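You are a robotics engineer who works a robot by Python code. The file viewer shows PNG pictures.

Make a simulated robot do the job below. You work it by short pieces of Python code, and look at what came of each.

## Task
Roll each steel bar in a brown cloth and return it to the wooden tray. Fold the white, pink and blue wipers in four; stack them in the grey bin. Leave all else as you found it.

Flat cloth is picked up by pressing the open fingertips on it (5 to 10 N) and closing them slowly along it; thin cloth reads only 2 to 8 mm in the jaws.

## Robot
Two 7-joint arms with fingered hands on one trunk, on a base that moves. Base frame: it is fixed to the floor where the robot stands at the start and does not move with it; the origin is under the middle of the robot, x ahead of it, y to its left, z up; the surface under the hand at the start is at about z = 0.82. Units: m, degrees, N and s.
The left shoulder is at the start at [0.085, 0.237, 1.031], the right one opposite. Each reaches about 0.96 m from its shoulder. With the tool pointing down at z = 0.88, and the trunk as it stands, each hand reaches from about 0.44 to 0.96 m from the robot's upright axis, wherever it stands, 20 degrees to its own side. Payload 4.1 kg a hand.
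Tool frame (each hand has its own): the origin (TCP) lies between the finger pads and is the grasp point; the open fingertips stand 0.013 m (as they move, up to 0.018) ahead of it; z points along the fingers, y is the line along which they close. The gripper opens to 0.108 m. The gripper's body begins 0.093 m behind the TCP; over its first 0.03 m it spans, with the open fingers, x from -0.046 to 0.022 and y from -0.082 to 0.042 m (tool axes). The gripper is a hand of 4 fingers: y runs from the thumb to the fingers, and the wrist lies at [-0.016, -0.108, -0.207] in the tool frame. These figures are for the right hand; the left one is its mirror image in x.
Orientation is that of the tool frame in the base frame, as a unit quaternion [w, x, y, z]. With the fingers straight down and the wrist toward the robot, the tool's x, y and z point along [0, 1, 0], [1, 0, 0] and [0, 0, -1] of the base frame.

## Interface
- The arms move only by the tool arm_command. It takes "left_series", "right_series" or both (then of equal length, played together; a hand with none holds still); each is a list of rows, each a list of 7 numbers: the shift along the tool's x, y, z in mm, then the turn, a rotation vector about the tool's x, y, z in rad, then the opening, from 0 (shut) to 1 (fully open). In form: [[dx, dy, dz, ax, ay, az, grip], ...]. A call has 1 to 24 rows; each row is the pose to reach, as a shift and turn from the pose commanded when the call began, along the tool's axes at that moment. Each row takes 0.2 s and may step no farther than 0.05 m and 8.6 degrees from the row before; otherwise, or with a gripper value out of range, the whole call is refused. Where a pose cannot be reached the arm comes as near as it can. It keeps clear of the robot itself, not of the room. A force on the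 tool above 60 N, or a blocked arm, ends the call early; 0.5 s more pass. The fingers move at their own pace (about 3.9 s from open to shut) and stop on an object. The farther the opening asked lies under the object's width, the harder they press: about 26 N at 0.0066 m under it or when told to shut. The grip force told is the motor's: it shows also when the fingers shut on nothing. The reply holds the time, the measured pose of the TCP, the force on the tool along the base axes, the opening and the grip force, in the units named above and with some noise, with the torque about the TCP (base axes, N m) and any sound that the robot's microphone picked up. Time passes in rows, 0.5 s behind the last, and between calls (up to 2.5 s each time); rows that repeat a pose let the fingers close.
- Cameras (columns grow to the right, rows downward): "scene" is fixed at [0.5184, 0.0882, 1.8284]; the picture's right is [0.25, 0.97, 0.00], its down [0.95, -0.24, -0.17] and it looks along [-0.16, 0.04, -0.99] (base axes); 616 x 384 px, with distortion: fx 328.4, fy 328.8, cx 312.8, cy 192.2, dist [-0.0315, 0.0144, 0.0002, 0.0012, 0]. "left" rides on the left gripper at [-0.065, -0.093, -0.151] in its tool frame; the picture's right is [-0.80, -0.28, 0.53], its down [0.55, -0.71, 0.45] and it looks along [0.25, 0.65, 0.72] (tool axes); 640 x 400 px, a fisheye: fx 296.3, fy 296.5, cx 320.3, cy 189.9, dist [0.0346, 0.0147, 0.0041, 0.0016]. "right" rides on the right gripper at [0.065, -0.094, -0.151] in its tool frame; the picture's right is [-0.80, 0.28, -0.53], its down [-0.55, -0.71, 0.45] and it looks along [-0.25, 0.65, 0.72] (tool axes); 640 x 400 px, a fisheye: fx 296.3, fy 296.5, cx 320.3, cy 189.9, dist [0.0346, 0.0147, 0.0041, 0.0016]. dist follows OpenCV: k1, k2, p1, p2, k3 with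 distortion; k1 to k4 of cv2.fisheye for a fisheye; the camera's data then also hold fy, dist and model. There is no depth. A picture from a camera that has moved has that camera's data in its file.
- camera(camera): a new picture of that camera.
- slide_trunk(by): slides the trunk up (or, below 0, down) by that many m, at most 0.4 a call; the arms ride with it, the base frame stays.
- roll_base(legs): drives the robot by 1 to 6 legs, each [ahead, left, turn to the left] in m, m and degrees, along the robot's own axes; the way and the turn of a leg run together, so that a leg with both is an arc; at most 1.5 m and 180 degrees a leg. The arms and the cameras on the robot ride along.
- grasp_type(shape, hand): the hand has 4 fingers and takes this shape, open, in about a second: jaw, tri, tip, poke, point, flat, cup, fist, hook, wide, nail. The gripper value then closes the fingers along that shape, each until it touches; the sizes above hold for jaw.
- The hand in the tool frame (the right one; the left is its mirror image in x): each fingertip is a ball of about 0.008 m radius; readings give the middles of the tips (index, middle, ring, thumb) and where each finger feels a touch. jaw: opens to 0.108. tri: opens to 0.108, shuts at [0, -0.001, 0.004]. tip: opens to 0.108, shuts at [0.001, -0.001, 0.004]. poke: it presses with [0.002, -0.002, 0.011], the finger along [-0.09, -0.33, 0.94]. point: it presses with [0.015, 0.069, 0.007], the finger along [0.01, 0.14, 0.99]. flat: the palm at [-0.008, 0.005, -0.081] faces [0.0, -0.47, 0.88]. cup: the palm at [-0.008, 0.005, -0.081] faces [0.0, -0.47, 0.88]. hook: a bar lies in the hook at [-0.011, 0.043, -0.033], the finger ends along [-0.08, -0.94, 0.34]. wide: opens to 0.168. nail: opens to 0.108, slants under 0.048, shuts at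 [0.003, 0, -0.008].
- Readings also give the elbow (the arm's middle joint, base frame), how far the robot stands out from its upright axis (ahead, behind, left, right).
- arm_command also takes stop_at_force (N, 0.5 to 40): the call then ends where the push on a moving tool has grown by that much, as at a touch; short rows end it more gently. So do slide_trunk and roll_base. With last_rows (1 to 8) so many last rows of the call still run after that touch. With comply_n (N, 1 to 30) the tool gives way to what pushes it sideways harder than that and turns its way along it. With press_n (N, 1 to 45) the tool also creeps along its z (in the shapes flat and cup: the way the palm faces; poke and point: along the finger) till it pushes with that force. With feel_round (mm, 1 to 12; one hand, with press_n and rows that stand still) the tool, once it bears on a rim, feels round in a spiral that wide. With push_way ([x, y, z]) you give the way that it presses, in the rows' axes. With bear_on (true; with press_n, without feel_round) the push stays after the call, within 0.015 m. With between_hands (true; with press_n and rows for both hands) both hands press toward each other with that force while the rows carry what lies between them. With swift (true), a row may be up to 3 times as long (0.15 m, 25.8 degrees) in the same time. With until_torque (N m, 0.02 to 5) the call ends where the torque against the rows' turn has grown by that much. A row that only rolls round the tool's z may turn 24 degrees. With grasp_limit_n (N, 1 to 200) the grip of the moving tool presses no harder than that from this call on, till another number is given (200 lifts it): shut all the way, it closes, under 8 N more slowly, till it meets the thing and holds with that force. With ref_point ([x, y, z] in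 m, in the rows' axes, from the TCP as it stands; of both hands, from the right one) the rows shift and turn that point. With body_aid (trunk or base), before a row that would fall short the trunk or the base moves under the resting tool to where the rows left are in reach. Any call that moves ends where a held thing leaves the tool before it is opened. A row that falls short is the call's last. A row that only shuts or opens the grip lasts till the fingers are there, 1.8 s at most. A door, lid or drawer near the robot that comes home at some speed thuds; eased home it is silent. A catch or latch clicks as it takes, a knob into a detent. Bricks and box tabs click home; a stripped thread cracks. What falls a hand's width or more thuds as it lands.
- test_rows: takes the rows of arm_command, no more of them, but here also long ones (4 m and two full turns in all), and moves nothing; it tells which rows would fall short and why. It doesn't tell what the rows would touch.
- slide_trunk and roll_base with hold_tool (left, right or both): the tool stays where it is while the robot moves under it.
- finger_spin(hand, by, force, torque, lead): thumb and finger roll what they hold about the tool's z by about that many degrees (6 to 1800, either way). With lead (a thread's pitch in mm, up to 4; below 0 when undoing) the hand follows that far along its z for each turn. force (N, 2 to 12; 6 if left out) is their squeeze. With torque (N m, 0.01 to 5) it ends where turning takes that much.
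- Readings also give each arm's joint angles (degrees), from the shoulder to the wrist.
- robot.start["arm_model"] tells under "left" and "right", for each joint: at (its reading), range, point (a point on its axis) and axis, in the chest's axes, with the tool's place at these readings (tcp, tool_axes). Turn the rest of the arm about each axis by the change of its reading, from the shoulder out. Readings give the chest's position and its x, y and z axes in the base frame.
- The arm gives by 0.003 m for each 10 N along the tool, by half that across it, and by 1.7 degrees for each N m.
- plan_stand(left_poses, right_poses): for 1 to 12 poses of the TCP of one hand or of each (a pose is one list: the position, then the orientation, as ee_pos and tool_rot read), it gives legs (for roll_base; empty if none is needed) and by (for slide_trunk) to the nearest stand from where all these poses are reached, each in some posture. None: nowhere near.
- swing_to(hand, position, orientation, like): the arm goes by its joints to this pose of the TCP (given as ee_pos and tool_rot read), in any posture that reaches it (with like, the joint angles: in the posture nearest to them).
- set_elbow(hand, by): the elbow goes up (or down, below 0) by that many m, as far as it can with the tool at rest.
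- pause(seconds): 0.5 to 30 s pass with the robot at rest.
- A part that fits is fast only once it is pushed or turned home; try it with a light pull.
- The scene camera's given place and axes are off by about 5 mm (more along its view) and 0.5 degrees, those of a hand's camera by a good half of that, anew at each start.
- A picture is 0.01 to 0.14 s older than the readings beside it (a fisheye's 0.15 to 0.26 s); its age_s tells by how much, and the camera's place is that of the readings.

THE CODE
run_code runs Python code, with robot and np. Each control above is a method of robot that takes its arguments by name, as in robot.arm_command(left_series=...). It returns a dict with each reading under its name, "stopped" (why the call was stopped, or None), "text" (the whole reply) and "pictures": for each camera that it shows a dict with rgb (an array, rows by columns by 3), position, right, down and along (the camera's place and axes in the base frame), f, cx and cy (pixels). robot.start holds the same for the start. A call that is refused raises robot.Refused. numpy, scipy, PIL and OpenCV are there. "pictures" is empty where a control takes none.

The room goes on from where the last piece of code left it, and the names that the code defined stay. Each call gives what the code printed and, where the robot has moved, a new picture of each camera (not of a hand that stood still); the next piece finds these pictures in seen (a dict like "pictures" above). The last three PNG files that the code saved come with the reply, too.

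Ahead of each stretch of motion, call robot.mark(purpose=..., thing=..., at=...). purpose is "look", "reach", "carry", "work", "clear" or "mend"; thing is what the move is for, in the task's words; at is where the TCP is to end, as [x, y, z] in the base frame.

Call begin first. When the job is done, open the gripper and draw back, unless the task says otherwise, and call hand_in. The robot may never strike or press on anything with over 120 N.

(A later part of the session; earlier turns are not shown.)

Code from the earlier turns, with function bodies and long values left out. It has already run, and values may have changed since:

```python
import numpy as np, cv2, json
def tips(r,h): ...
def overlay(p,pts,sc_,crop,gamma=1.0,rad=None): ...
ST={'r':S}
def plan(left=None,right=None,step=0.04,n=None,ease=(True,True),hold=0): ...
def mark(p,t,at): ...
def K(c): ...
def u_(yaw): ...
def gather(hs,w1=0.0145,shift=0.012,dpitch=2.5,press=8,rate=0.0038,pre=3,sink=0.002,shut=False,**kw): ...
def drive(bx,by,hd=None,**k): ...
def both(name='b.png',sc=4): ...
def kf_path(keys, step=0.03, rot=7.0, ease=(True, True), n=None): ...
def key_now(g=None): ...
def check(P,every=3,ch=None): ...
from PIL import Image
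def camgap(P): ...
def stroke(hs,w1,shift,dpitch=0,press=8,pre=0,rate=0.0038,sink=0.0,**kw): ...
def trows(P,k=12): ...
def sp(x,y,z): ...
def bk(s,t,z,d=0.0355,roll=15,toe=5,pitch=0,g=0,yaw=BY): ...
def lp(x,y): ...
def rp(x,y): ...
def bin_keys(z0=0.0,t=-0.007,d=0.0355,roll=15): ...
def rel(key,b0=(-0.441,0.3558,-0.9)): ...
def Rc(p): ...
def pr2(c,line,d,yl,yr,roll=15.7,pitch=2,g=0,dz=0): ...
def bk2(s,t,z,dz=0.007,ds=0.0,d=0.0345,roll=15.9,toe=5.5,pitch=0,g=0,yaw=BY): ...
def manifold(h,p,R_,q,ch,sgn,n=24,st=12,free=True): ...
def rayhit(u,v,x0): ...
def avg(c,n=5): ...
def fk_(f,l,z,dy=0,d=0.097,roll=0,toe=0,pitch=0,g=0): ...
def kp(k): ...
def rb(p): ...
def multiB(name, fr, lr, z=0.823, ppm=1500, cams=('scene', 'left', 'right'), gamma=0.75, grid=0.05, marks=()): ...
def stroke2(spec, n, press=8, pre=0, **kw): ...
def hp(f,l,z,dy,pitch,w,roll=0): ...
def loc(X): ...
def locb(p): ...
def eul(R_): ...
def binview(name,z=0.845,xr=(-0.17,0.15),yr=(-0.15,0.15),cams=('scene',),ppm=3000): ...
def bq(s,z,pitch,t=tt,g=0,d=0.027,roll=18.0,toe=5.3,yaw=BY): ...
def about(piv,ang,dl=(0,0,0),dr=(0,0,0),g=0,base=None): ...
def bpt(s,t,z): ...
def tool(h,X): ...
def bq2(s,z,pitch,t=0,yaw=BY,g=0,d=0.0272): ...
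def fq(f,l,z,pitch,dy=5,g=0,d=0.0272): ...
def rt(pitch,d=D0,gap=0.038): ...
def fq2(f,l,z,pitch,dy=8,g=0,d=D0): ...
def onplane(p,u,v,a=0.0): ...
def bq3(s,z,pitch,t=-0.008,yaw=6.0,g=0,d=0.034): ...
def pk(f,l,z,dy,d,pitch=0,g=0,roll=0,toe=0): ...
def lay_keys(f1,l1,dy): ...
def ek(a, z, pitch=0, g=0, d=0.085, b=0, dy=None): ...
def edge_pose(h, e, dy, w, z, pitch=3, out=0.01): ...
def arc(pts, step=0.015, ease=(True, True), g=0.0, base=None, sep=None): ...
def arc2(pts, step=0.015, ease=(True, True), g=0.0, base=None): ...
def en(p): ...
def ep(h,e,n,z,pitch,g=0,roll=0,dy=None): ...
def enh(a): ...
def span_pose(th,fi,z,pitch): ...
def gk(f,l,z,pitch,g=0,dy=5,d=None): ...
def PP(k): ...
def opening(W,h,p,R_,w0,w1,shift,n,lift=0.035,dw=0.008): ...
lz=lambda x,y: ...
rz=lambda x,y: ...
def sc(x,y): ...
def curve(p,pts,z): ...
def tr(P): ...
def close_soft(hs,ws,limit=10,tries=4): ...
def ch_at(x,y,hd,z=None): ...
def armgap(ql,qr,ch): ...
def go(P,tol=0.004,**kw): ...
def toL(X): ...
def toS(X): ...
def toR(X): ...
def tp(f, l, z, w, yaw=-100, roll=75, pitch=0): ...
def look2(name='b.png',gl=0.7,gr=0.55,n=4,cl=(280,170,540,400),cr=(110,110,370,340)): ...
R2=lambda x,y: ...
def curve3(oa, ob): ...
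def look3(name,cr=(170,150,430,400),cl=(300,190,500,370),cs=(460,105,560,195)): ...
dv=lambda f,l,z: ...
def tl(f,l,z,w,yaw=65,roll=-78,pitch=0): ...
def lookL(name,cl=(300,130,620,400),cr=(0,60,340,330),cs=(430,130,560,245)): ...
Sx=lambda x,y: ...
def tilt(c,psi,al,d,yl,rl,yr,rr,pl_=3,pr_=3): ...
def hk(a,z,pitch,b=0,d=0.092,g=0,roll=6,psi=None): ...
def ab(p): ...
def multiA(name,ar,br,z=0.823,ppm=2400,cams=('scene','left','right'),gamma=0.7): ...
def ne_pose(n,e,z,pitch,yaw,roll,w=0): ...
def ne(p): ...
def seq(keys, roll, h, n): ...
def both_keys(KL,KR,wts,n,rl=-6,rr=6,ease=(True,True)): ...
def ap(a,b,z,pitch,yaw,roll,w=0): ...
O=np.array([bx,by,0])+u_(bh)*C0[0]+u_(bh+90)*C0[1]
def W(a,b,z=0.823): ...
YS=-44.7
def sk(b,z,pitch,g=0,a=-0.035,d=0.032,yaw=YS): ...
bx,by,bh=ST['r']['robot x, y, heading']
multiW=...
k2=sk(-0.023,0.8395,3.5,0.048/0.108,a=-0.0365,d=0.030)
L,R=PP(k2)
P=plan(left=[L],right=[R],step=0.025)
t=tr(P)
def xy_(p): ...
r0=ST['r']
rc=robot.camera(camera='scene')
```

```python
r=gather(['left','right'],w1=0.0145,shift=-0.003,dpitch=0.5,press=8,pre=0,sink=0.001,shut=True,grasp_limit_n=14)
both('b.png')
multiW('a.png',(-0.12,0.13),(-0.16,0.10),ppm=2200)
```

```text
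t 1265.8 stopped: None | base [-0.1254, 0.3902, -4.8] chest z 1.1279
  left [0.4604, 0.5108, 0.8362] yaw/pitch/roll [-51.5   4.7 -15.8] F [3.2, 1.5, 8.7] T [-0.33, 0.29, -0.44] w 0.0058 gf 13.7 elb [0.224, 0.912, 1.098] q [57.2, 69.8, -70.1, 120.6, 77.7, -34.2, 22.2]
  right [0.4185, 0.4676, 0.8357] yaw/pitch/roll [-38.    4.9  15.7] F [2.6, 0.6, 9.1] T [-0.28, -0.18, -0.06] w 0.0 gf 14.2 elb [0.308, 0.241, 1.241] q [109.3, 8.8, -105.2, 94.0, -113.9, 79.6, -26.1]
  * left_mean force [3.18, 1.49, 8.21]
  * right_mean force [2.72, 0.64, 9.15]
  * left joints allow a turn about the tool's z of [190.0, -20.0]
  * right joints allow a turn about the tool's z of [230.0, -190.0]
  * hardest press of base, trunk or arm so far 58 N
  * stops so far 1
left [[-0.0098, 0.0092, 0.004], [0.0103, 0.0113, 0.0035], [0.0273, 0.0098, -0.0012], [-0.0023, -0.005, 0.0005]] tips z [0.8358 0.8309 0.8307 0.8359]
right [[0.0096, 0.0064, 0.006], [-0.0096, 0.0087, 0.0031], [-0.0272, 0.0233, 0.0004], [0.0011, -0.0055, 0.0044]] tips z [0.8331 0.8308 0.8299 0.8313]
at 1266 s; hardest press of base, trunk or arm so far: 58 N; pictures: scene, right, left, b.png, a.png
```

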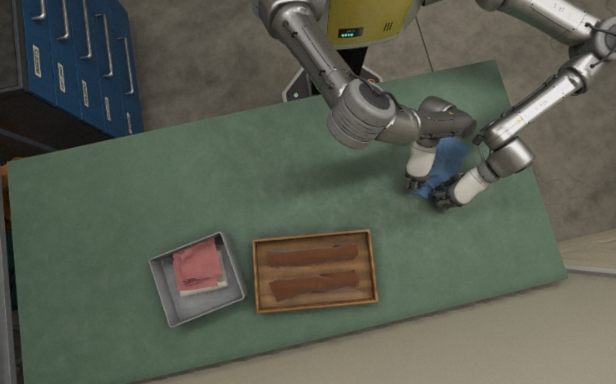

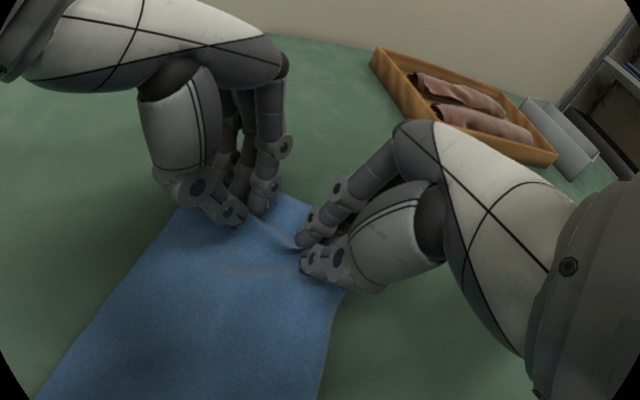

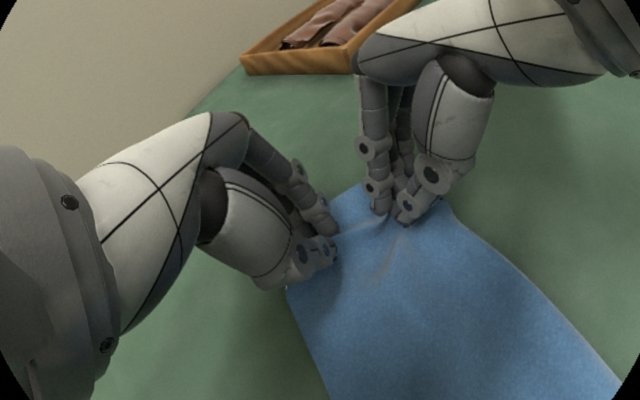

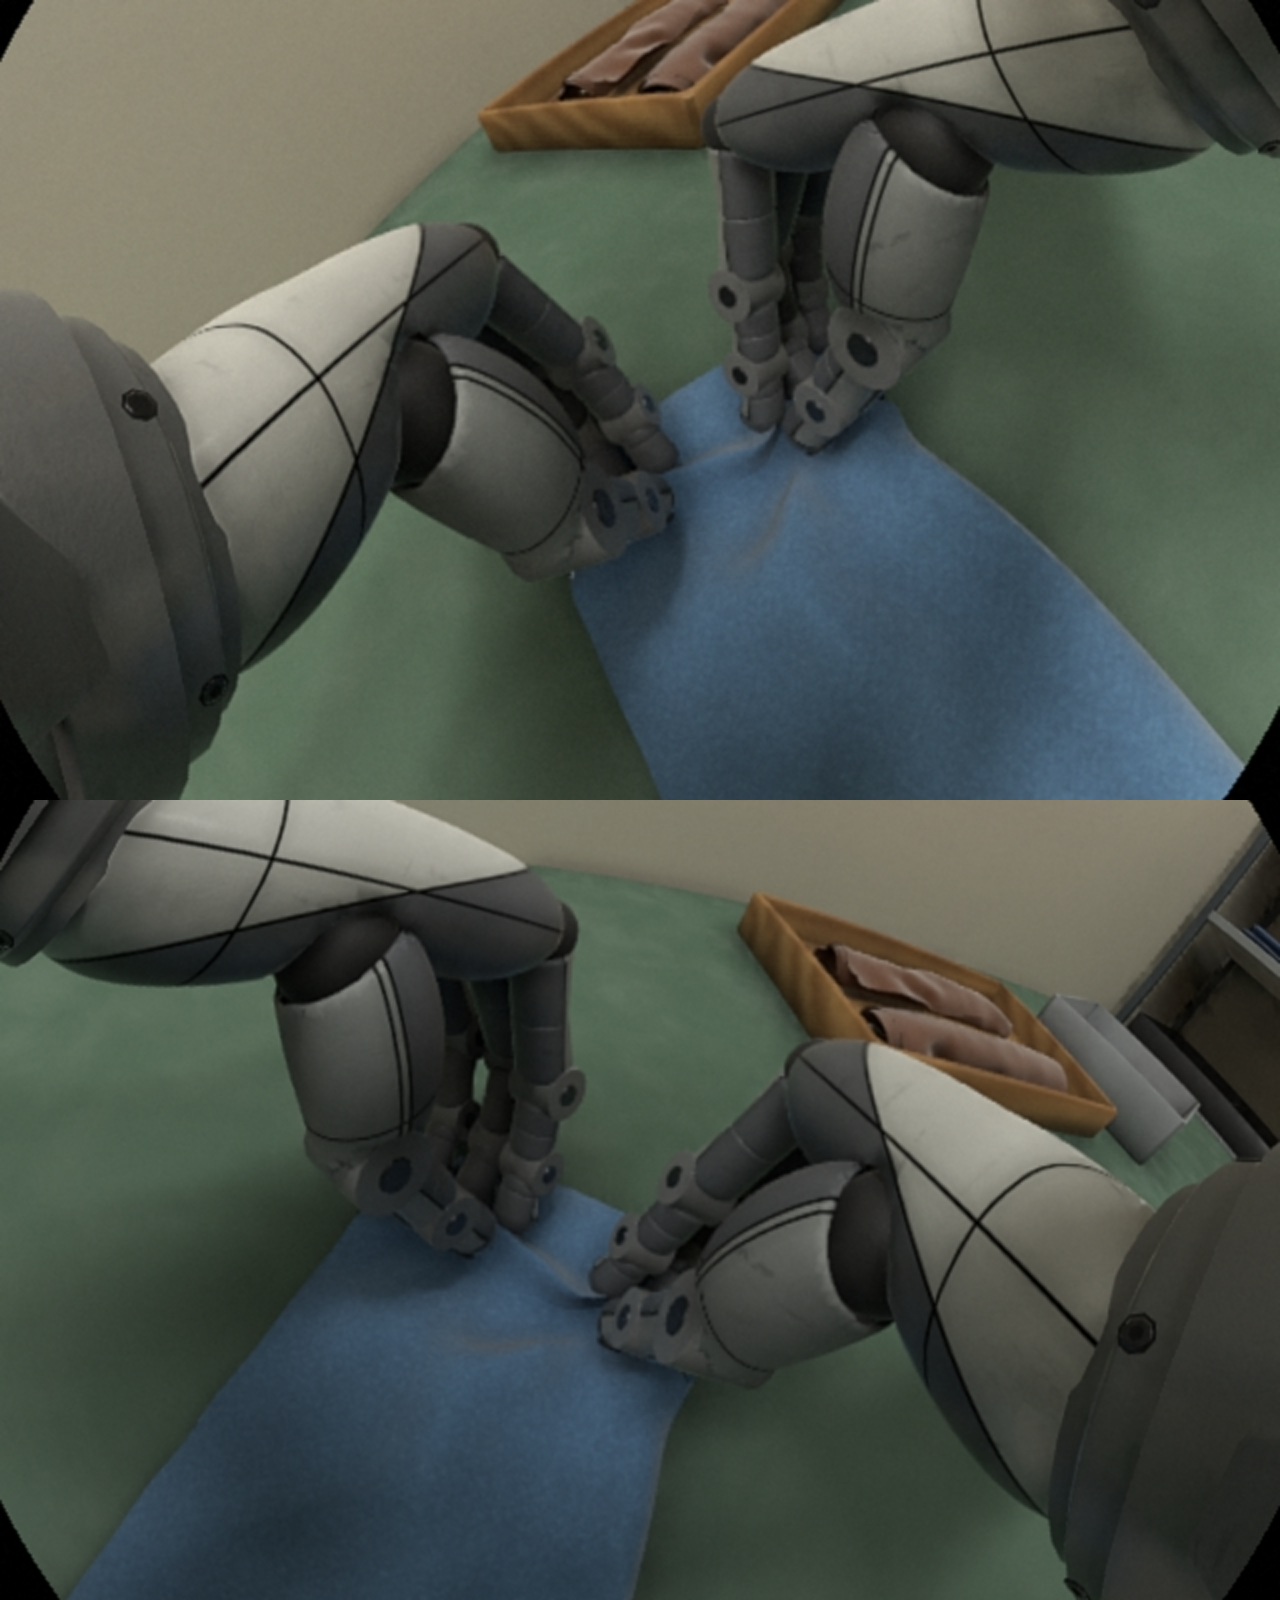

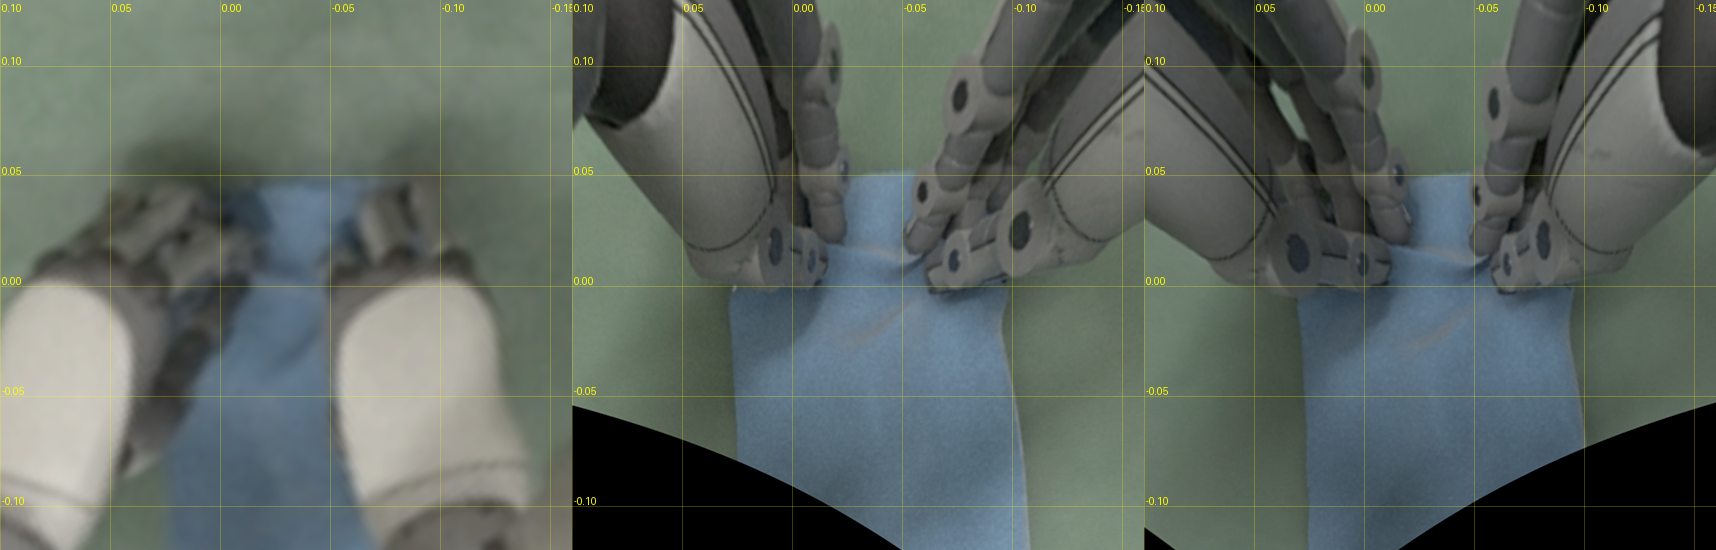

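```python
k0=key_now(); print(np.round(k0,3), xy_(k0[:3]))
k1=list(k0); k1[2]=0.866; k1[0:2]=np.array(k0[:2])-u_(YS)[:2]*0.006
P=kf_path([k0,k1],step=0.012)
mark('carry','blue wiper',W(-0.0365,0.0,0.866))
ok=go(P)
both('b.png')
multiW('a.png',(-0.20,0.13),(-0.16,0.10),ppm=2200)
```

```text
[ 4.3900e-01  4.8900e-01  8.3400e-01 -4.4125e+01  3.0000e-02  1.5733e+01
  6.7620e+00  4.8080e+00  0.0000e+00] [ 0.0077 -0.0364  0.8338]
t 1267.2 stopped: None | base [-0.1254, 0.3902, -4.8] chest z 1.1278
  left [0.4554, 0.5162, 0.8652] yaw/pitch/roll [-50.9   4.2 -16. ] F [1.6, 1.9, -0.7] T [-0.46, 0.22, -0.26] w 0.004 gf 13.6 elb [0.217, 0.92, 1.117] q [59.1, 72.5, -68.5, 123.2, 80.8, -36.2, 23.2]
  right [0.4138, 0.4725, 0.8643] yaw/pitch/roll [-37.6   4.7  16. ] F [-0.2, 1.1, -0.5] T [-0.06, -0.02, -0.31] w 0.0 gf 14.0 elb [0.303, 0.237, 1.263] q [111.9, 10.5, -103.1, 96.0, -112.0, 80.4, -26.9]
  * left joints allow a turn about the tool's z of [190.0, -20.0]
  * right joints allow a turn about the tool's z of [230.0, -190.0]
  * hardest press of base, trunk or arm so far 58 N
  * stops so far 1
at 1267 s; hardest press of base, trunk or arm so far: 58 N; pictures: scene, right, left, b.png, a.png
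```

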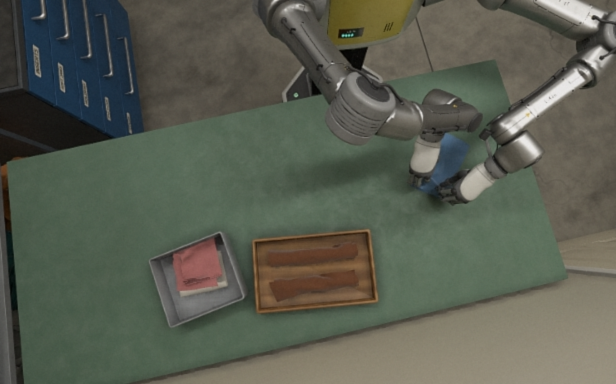

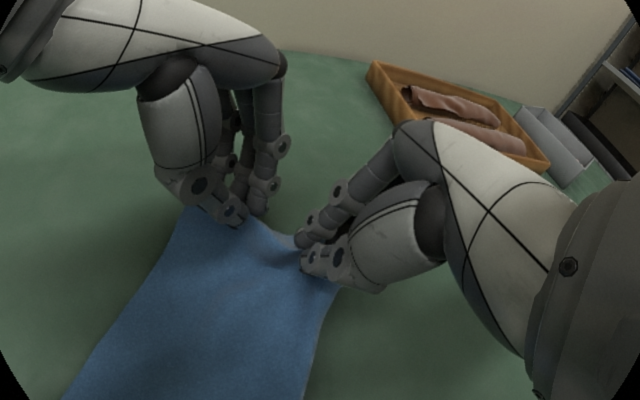

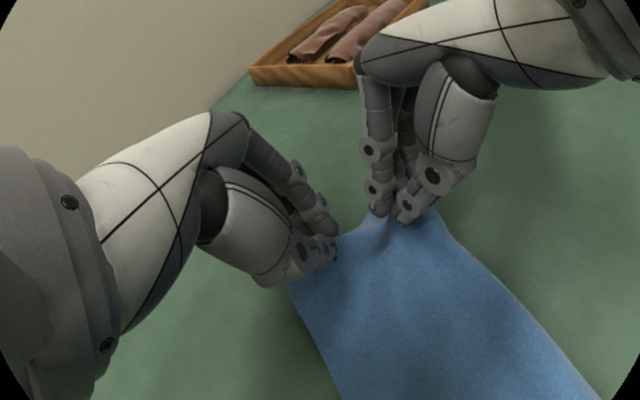

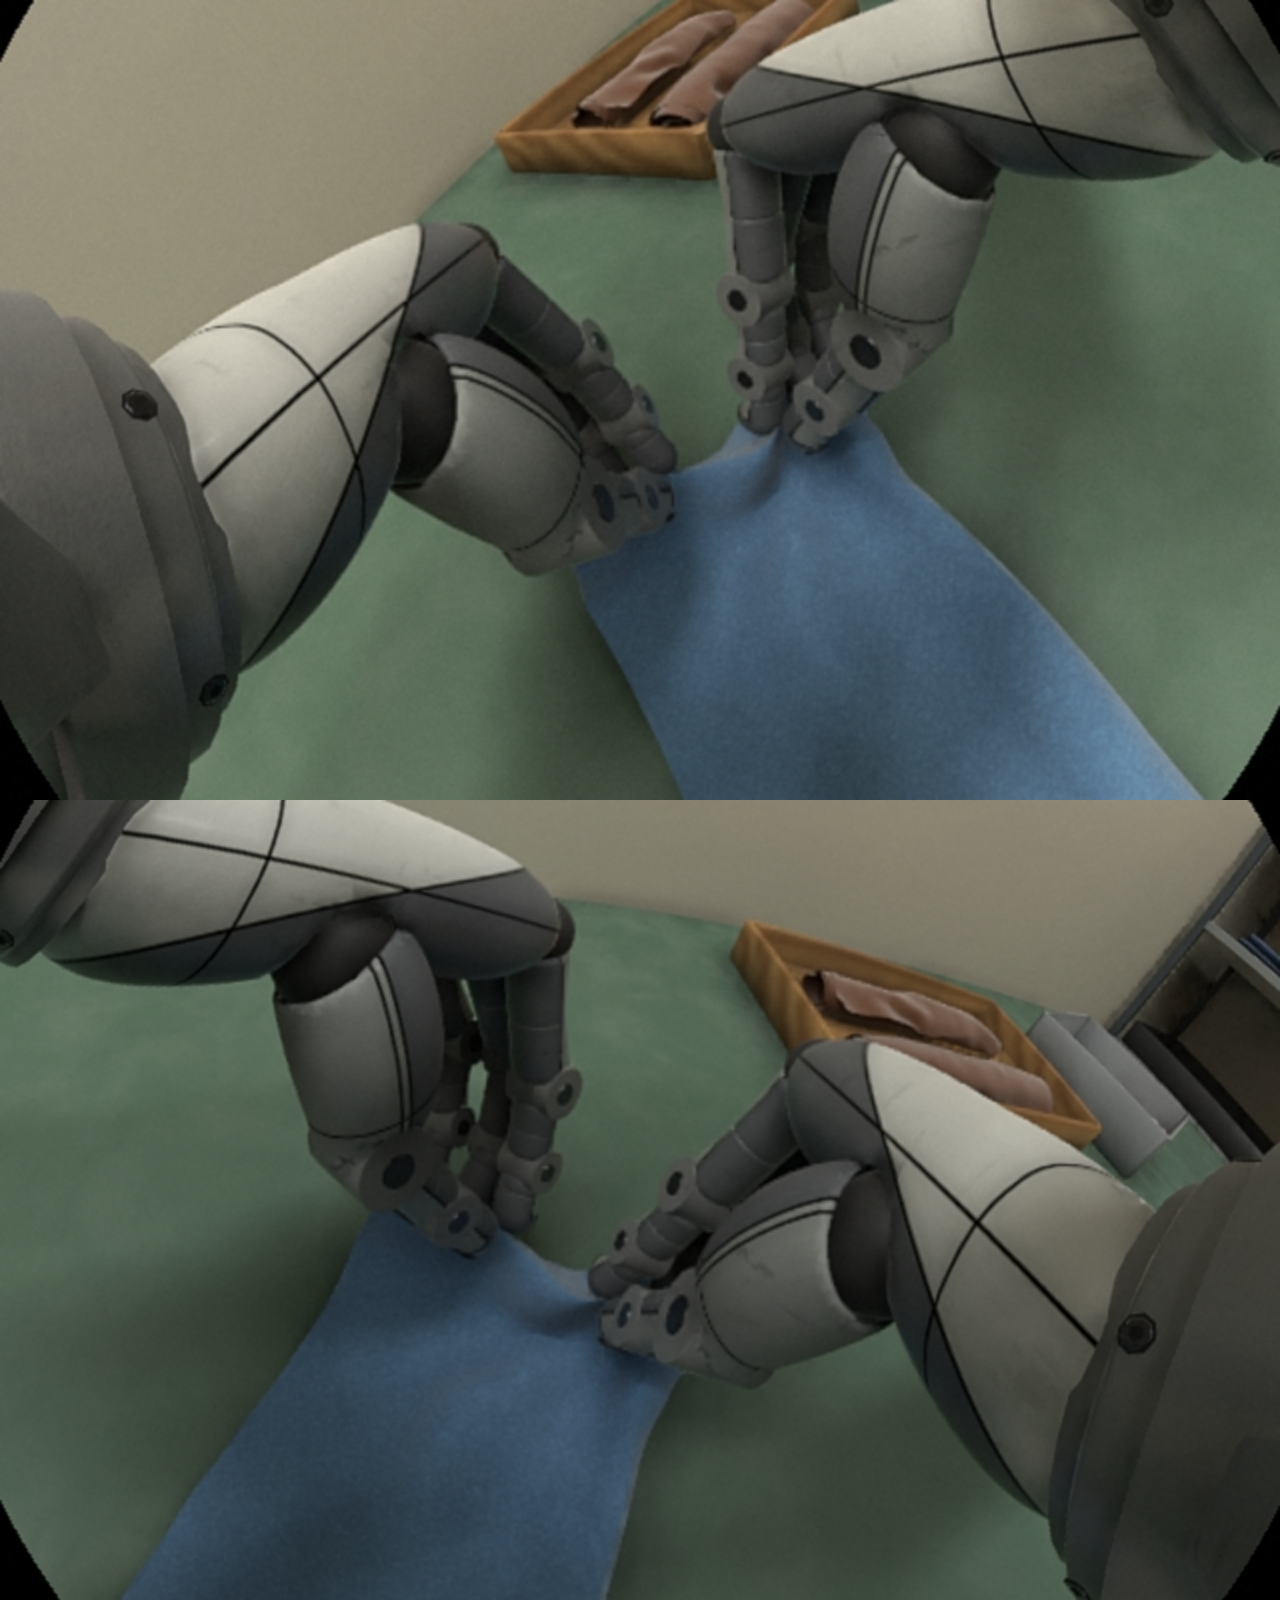

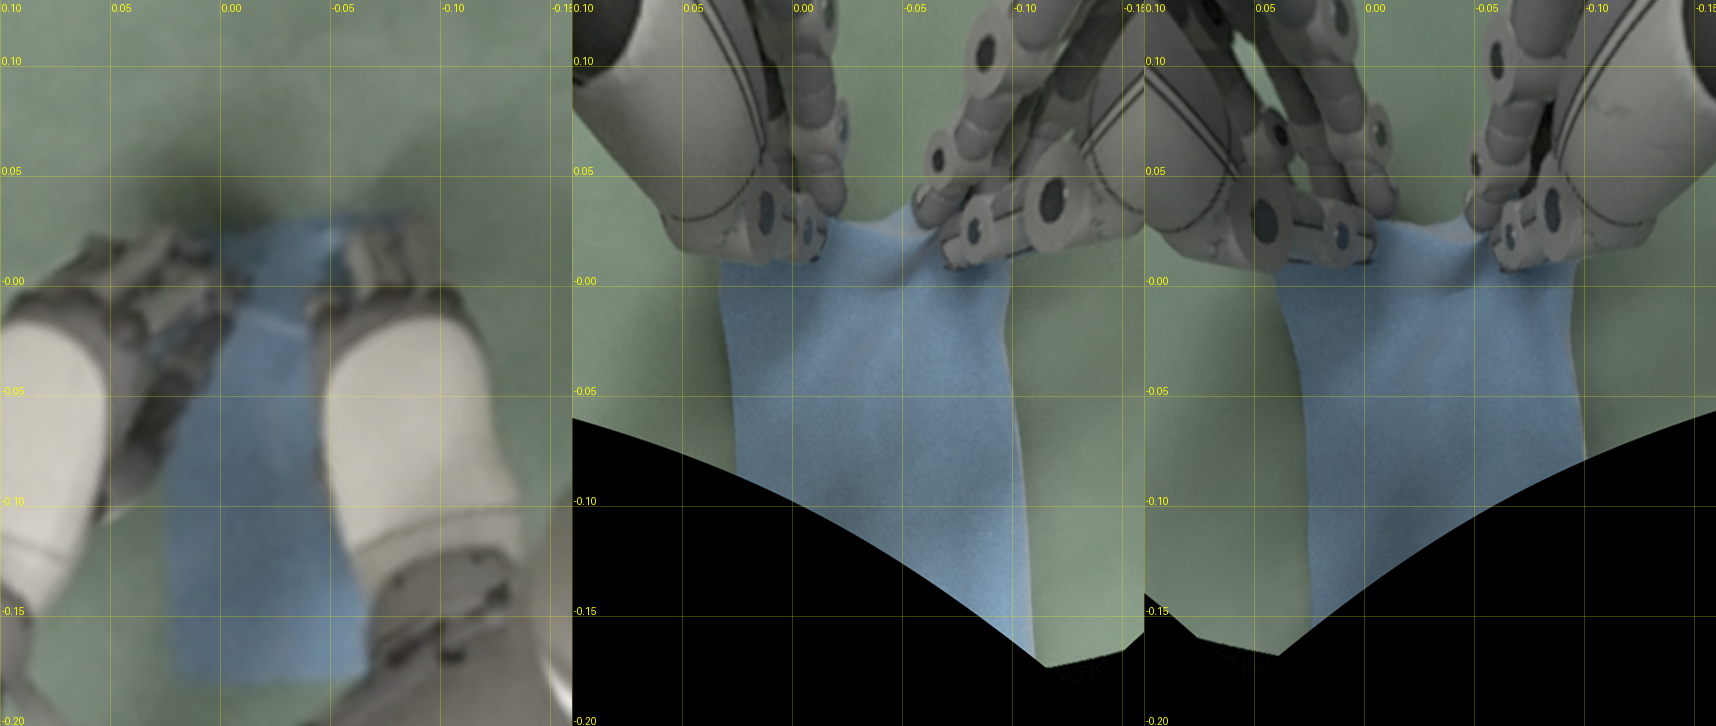

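```python
k0=key_now()
def kk(dx,z,pitch,yaw=None,dl=0,d=0.030):
    p=np.array(k0[:3])+u_(YS)*dx+u_(YS+90)*dl; return [p[0],p[1],z,k0[3] if yaw is None else yaw,d,*rt(pitch,d),pitch,0]
keys=[k0,kk(-0.008,0.91,6),kk(-0.008,0.97,9),kk(0.0,1.02,12)]
P=kf_path(keys,step=0.022)
t=tr(P); print(len(P['left']),t,camgap(P)); check(P)
if t.startswith('every'):
    ok=go(P)
    both('b.png')
    Image.fromarray(overlay(K('scene'),[],7,(370,100,520,240),0.8)).save('s.png')
```

```text
9 every row is in reach
left fingertips at the last pose, as now bent (base frame): [[0.457, 0.502, 1.02], [0.471, 0.512, 1.015], [0.482, 0.526, 1.013], [0.452, 0.517, 1.017]]
right fingertips at the last pose, as now bent (base frame): [[0.427, 0.477, 1.016], [0.415, 0.46, 1.014], [0.41, 0.441, 1.013], [0.411, 0.477, 1.013]] 0.03775101196595133
left err 0.0000 margin [(18, 3), (16, 3), (16, 3), (16, 3)] clear 0.202 [ 66.  80. -56. 128.  95. -40.  25.]
right err 0.0000 margin [(33, 5), (31, 5), (30, 5), (31, 5)] clear 0.2 [ 129.   17. -100.   97.  -99.   84.  -34.]
t 1269.5 stopped: None | base [-0.1254, 0.3902, -4.8] chest z 1.1284
  left [0.4567, 0.5154, 1.0196] yaw/pitch/roll [-51.3  11.5 -16.4] F [0.3, 1.3, -0.2] T [-0.4, 0.11, -0.3] w 0.0041 gf 14.0 elb [0.192, 0.935, 1.187] q [68.6, 80.9, -58.9, 127.4, 95.7, -39.2, 23.8]
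  right [0.4137, 0.4722, 1.0176] yaw/pitch/roll [-36.9  11.6  16.3] F [0.3, 1.5, 0.0] T [0.02, -0.14, -0.2] w 0.0 gf 14.1 elb [0.263, 0.222, 1.361] q [125.1, 17.6, -95.8, 97.8, -102.7, 88.6, -35.3]
  * left joints allow a turn about the tool's z of [190.0, -20.0]
  * right joints allow a turn about the tool's z of [240.0, -180.0]
  * hardest press of base, trunk or arm so far 58 N
  * stops so far 1
at 1270 s; hardest press of base, trunk or arm so far: 58 N; pictures: scene, right, left, b.png, s.png
```

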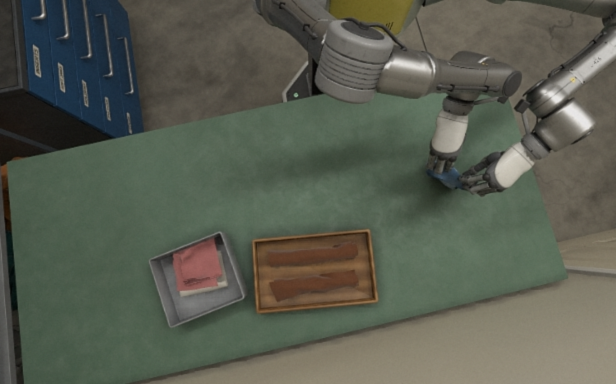

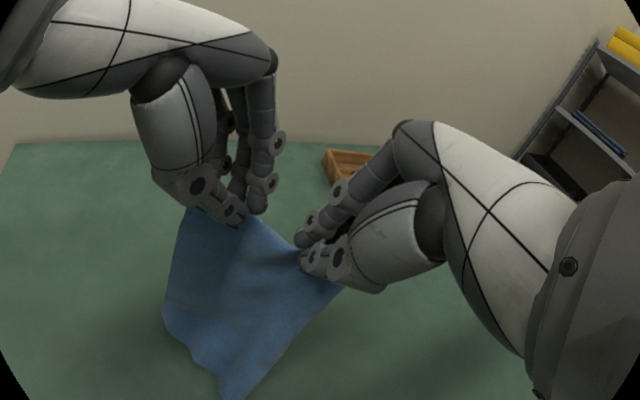

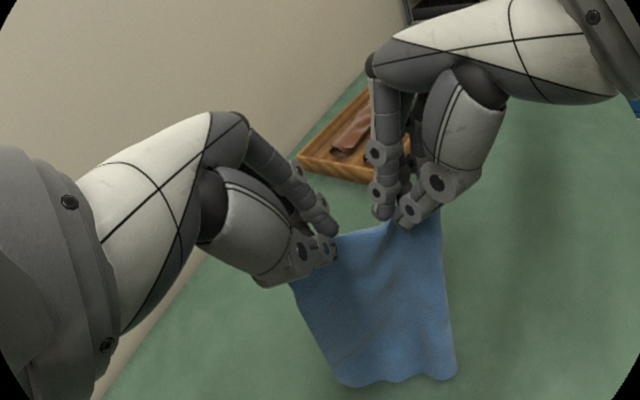

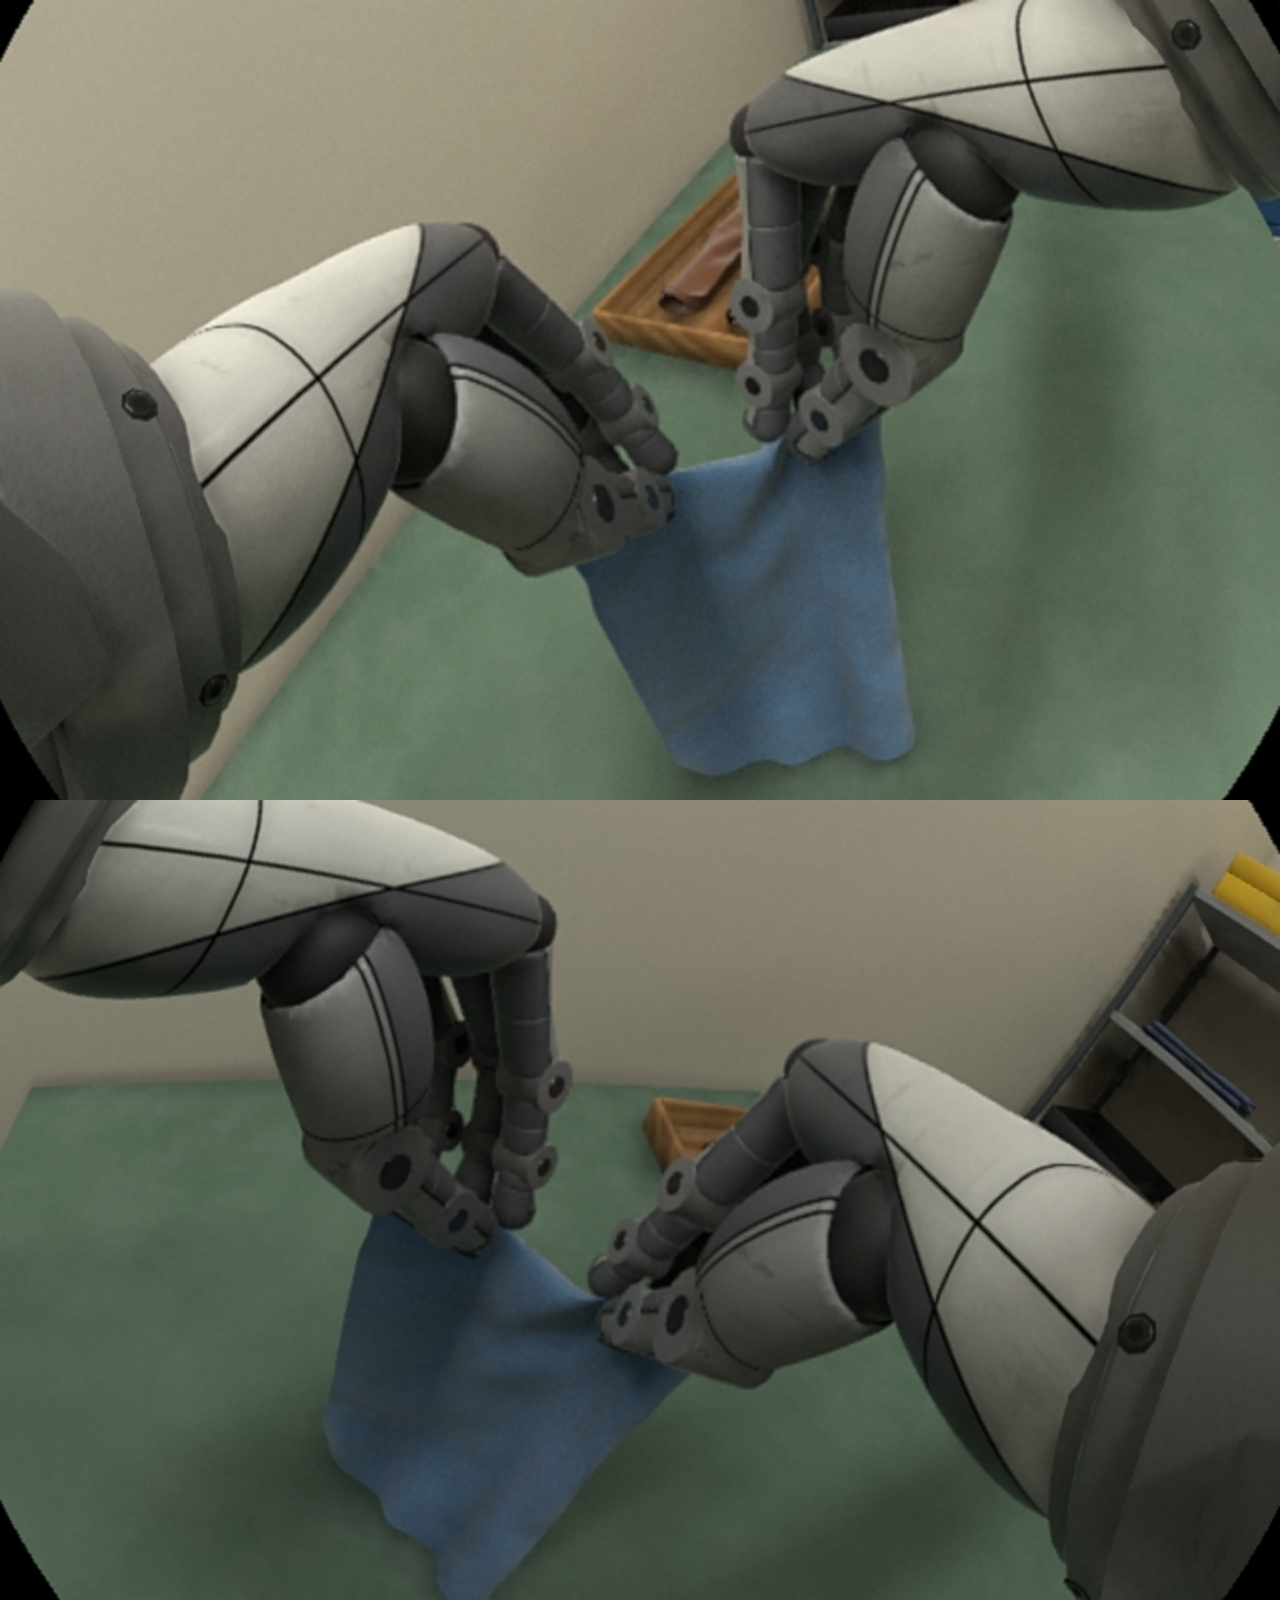

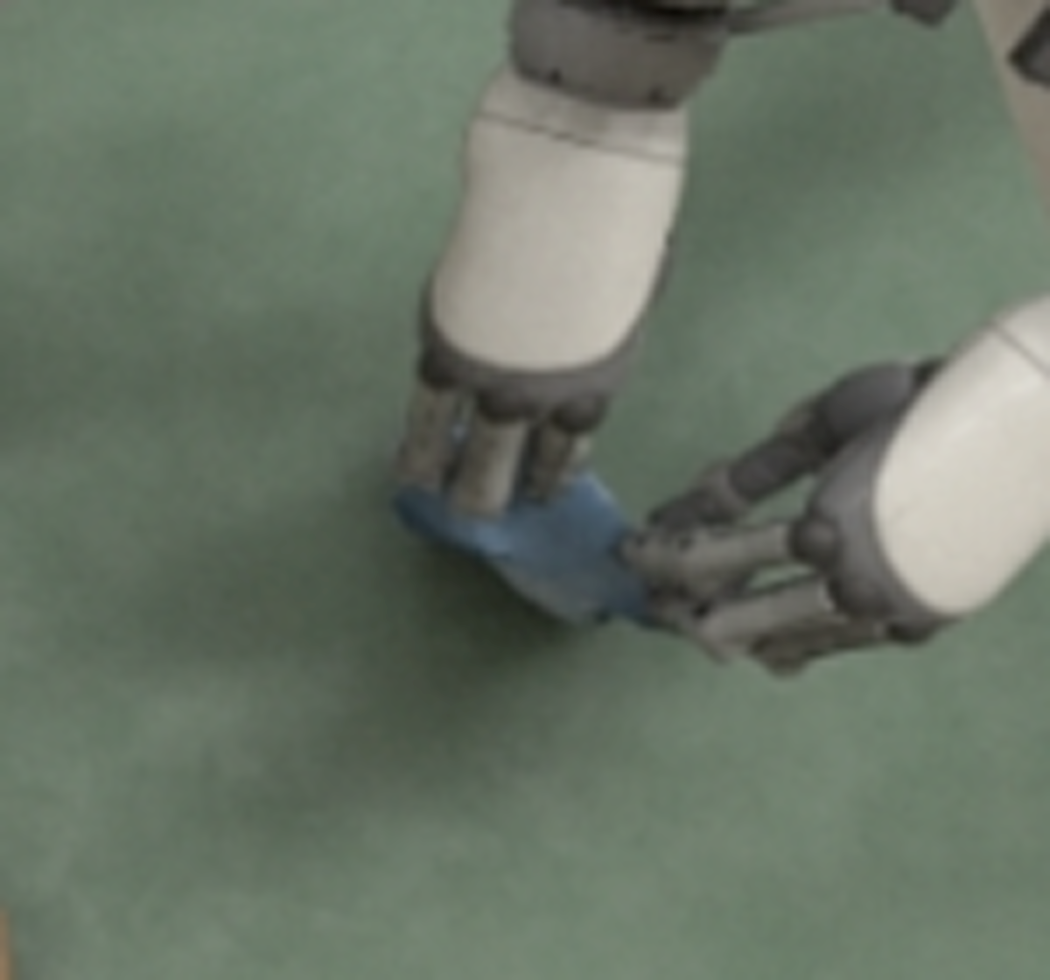

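```python
for c in ('scene','left','right'): avg(c,6)
kq=key_now(); c0=np.array(kq[:3])
pts=[c0+u_(YS+90)*s+[0,0,-dz] for s in (-0.062,0.062) for dz in (0,0.05,0.1,0.15,0.195)]
Image.fromarray(overlay(K('scene'),pts,14,(405,145,495,215),0.7)).save('s.png')
Image.fromarray(np.hstack([overlay(K('left'),[],4,(260,190,500,400),0.7),overlay(K('right'),[],4,(130,190,370,400),0.7)])).save('b.png')
```

```text
at 1270 s; hardest press of base, trunk or arm so far: 58 N; pictures: s.png, b.png
```

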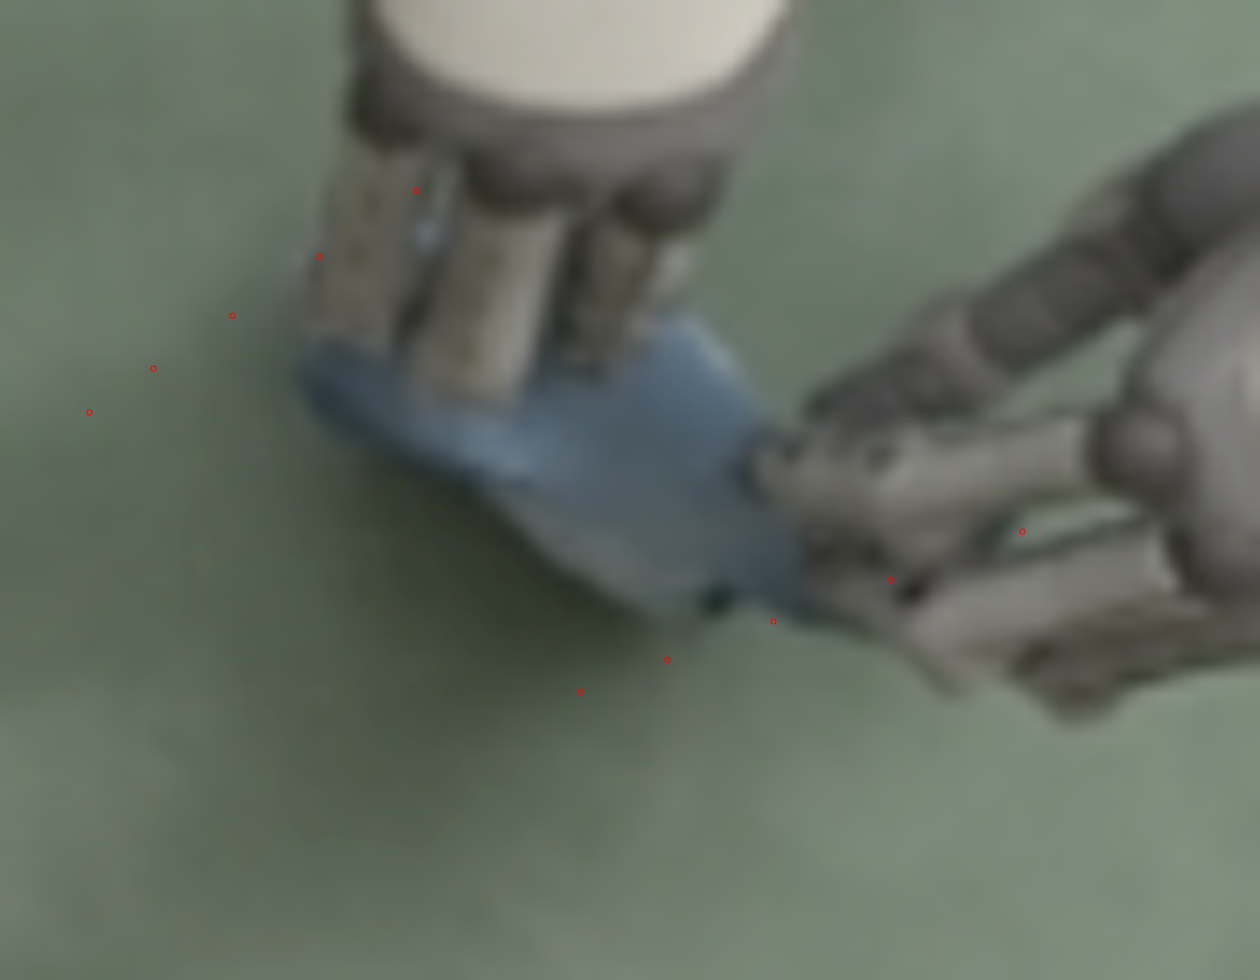

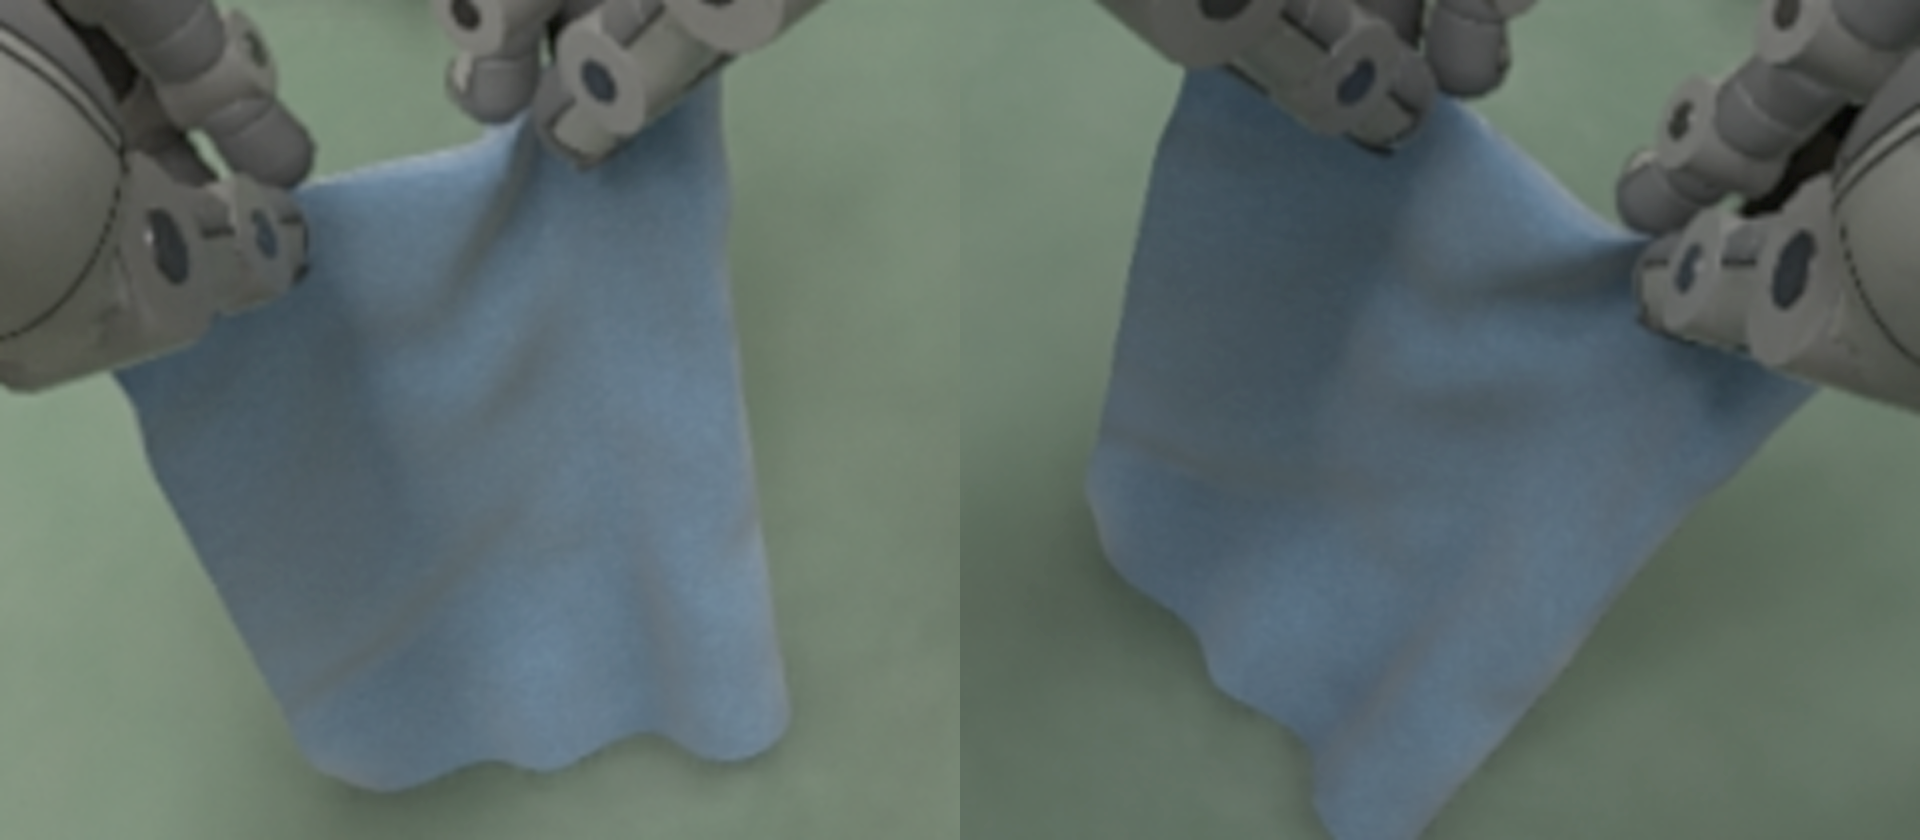

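```python
k0=key_now(); print(rb(np.array(k0[:3])),k0[3]-bh)
D2=0.030
def g2(f,l,z,pitch,dy): return fk_(f,l,z,dy,D2,*rt(max(pitch,-10),D2),pitch,0)
v=rb(np.array(k0[:3]))
keys=[k0,g2(v[0]+0.012,v[1]-0.01,1.075,14,k0[3]-bh+3),g2(0.62,0.07,1.12,16,-18),g2(0.70,-0.01,1.13,17,3)]
P=kf_path(keys,step=0.025,rot=5)
t=tr(P); print(len(P['left']),t,camgap(P)); check(P)
```

```text
[0.55 0.15 1.02] -39.32480939764372
14 every row is in reach
left fingertips at the last pose, as now bent (base frame): [[0.583, 0.342, 1.129], [0.586, 0.359, 1.124], [0.581, 0.377, 1.122], [0.569, 0.349, 1.126]]
right fingertips at the last pose, as now bent (base frame): [[0.577, 0.304, 1.126], [0.58, 0.284, 1.123], [0.581, 0.266, 1.122], [0.566, 0.294, 1.121]] 0.03820616161754409
left err 0.0000 margin [(17, 3), (17, 3), (18, 3), (23, 3), (28, 3)] clear 0.282 [ 89.  50. -67. 114.  48. -73.  93.]
right err 0.0000 margin [(28, 5), (33, 5), (40, 3), (37, 7), (32, 7)] clear 0.281 [ 111.   59.  -91.   94. -103.   44. -109.]
at 1270 s; hardest press of base, trunk or arm so far: 58 N; pictures: scene
```

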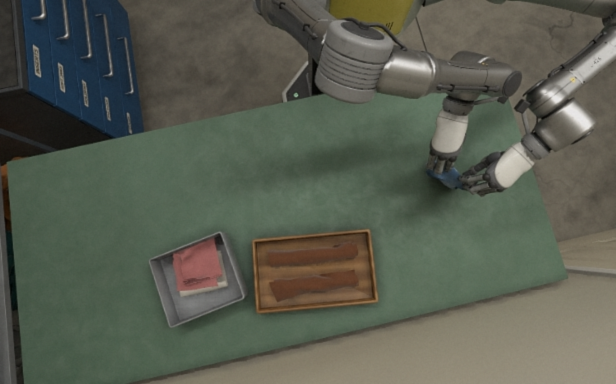

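```python
mark('carry','blue wiper to the grey bin',[0.54,-0.25,1.13])
ok=go(P)
for c in ('scene','left','right'): avg(c,4)
Image.fromarray(overlay(K('scene'),[],10,(350,190,470,290),0.7)).save('s.png')
Image.fromarray(np.hstack([overlay(K('left'),[],4,(260,190,500,400),0.7),overlay(K('right'),[],4,(130,190,370,400),0.7)])).save('b.png')
```

```text
t 1274.1 stopped: None | base [-0.1254, 0.3902, -4.8] chest z 1.1282
  left [0.5742, 0.3512, 1.1275] yaw/pitch/roll [ -9.1  16.9 -16.6] F [1.3, 2.9, 1.6] T [-0.31, 0.27, -0.32] w 0.0 gf 13.9 elb [0.333, 0.762, 1.202] q [87.8, 49.7, -65.9, 114.0, 47.7, -73.7, 92.9]
  right [0.5706, 0.2921, 1.1261] yaw/pitch/roll [ 5.6 17.1 17. ] F [0.2, -0.4, -0.2] T [0.17, 0.28, 0.07] w 0.0 gf 14.0 elb [0.213, -0.05, 1.34] q [113.5, 58.2, -95.1, 94.3, -103.3, 41.6, -106.3]
  * left joints allow a turn about the tool's z of [230.0, -40.0]
  * right joints allow a turn about the tool's z of [350.0, -20.0]
  * hardest press of base, trunk or arm so far 58 N
  * stops so far 1
at 1275 s; hardest press of base, trunk or arm so far: 58 N; pictures: scene, right, left, s.png, b.png
```

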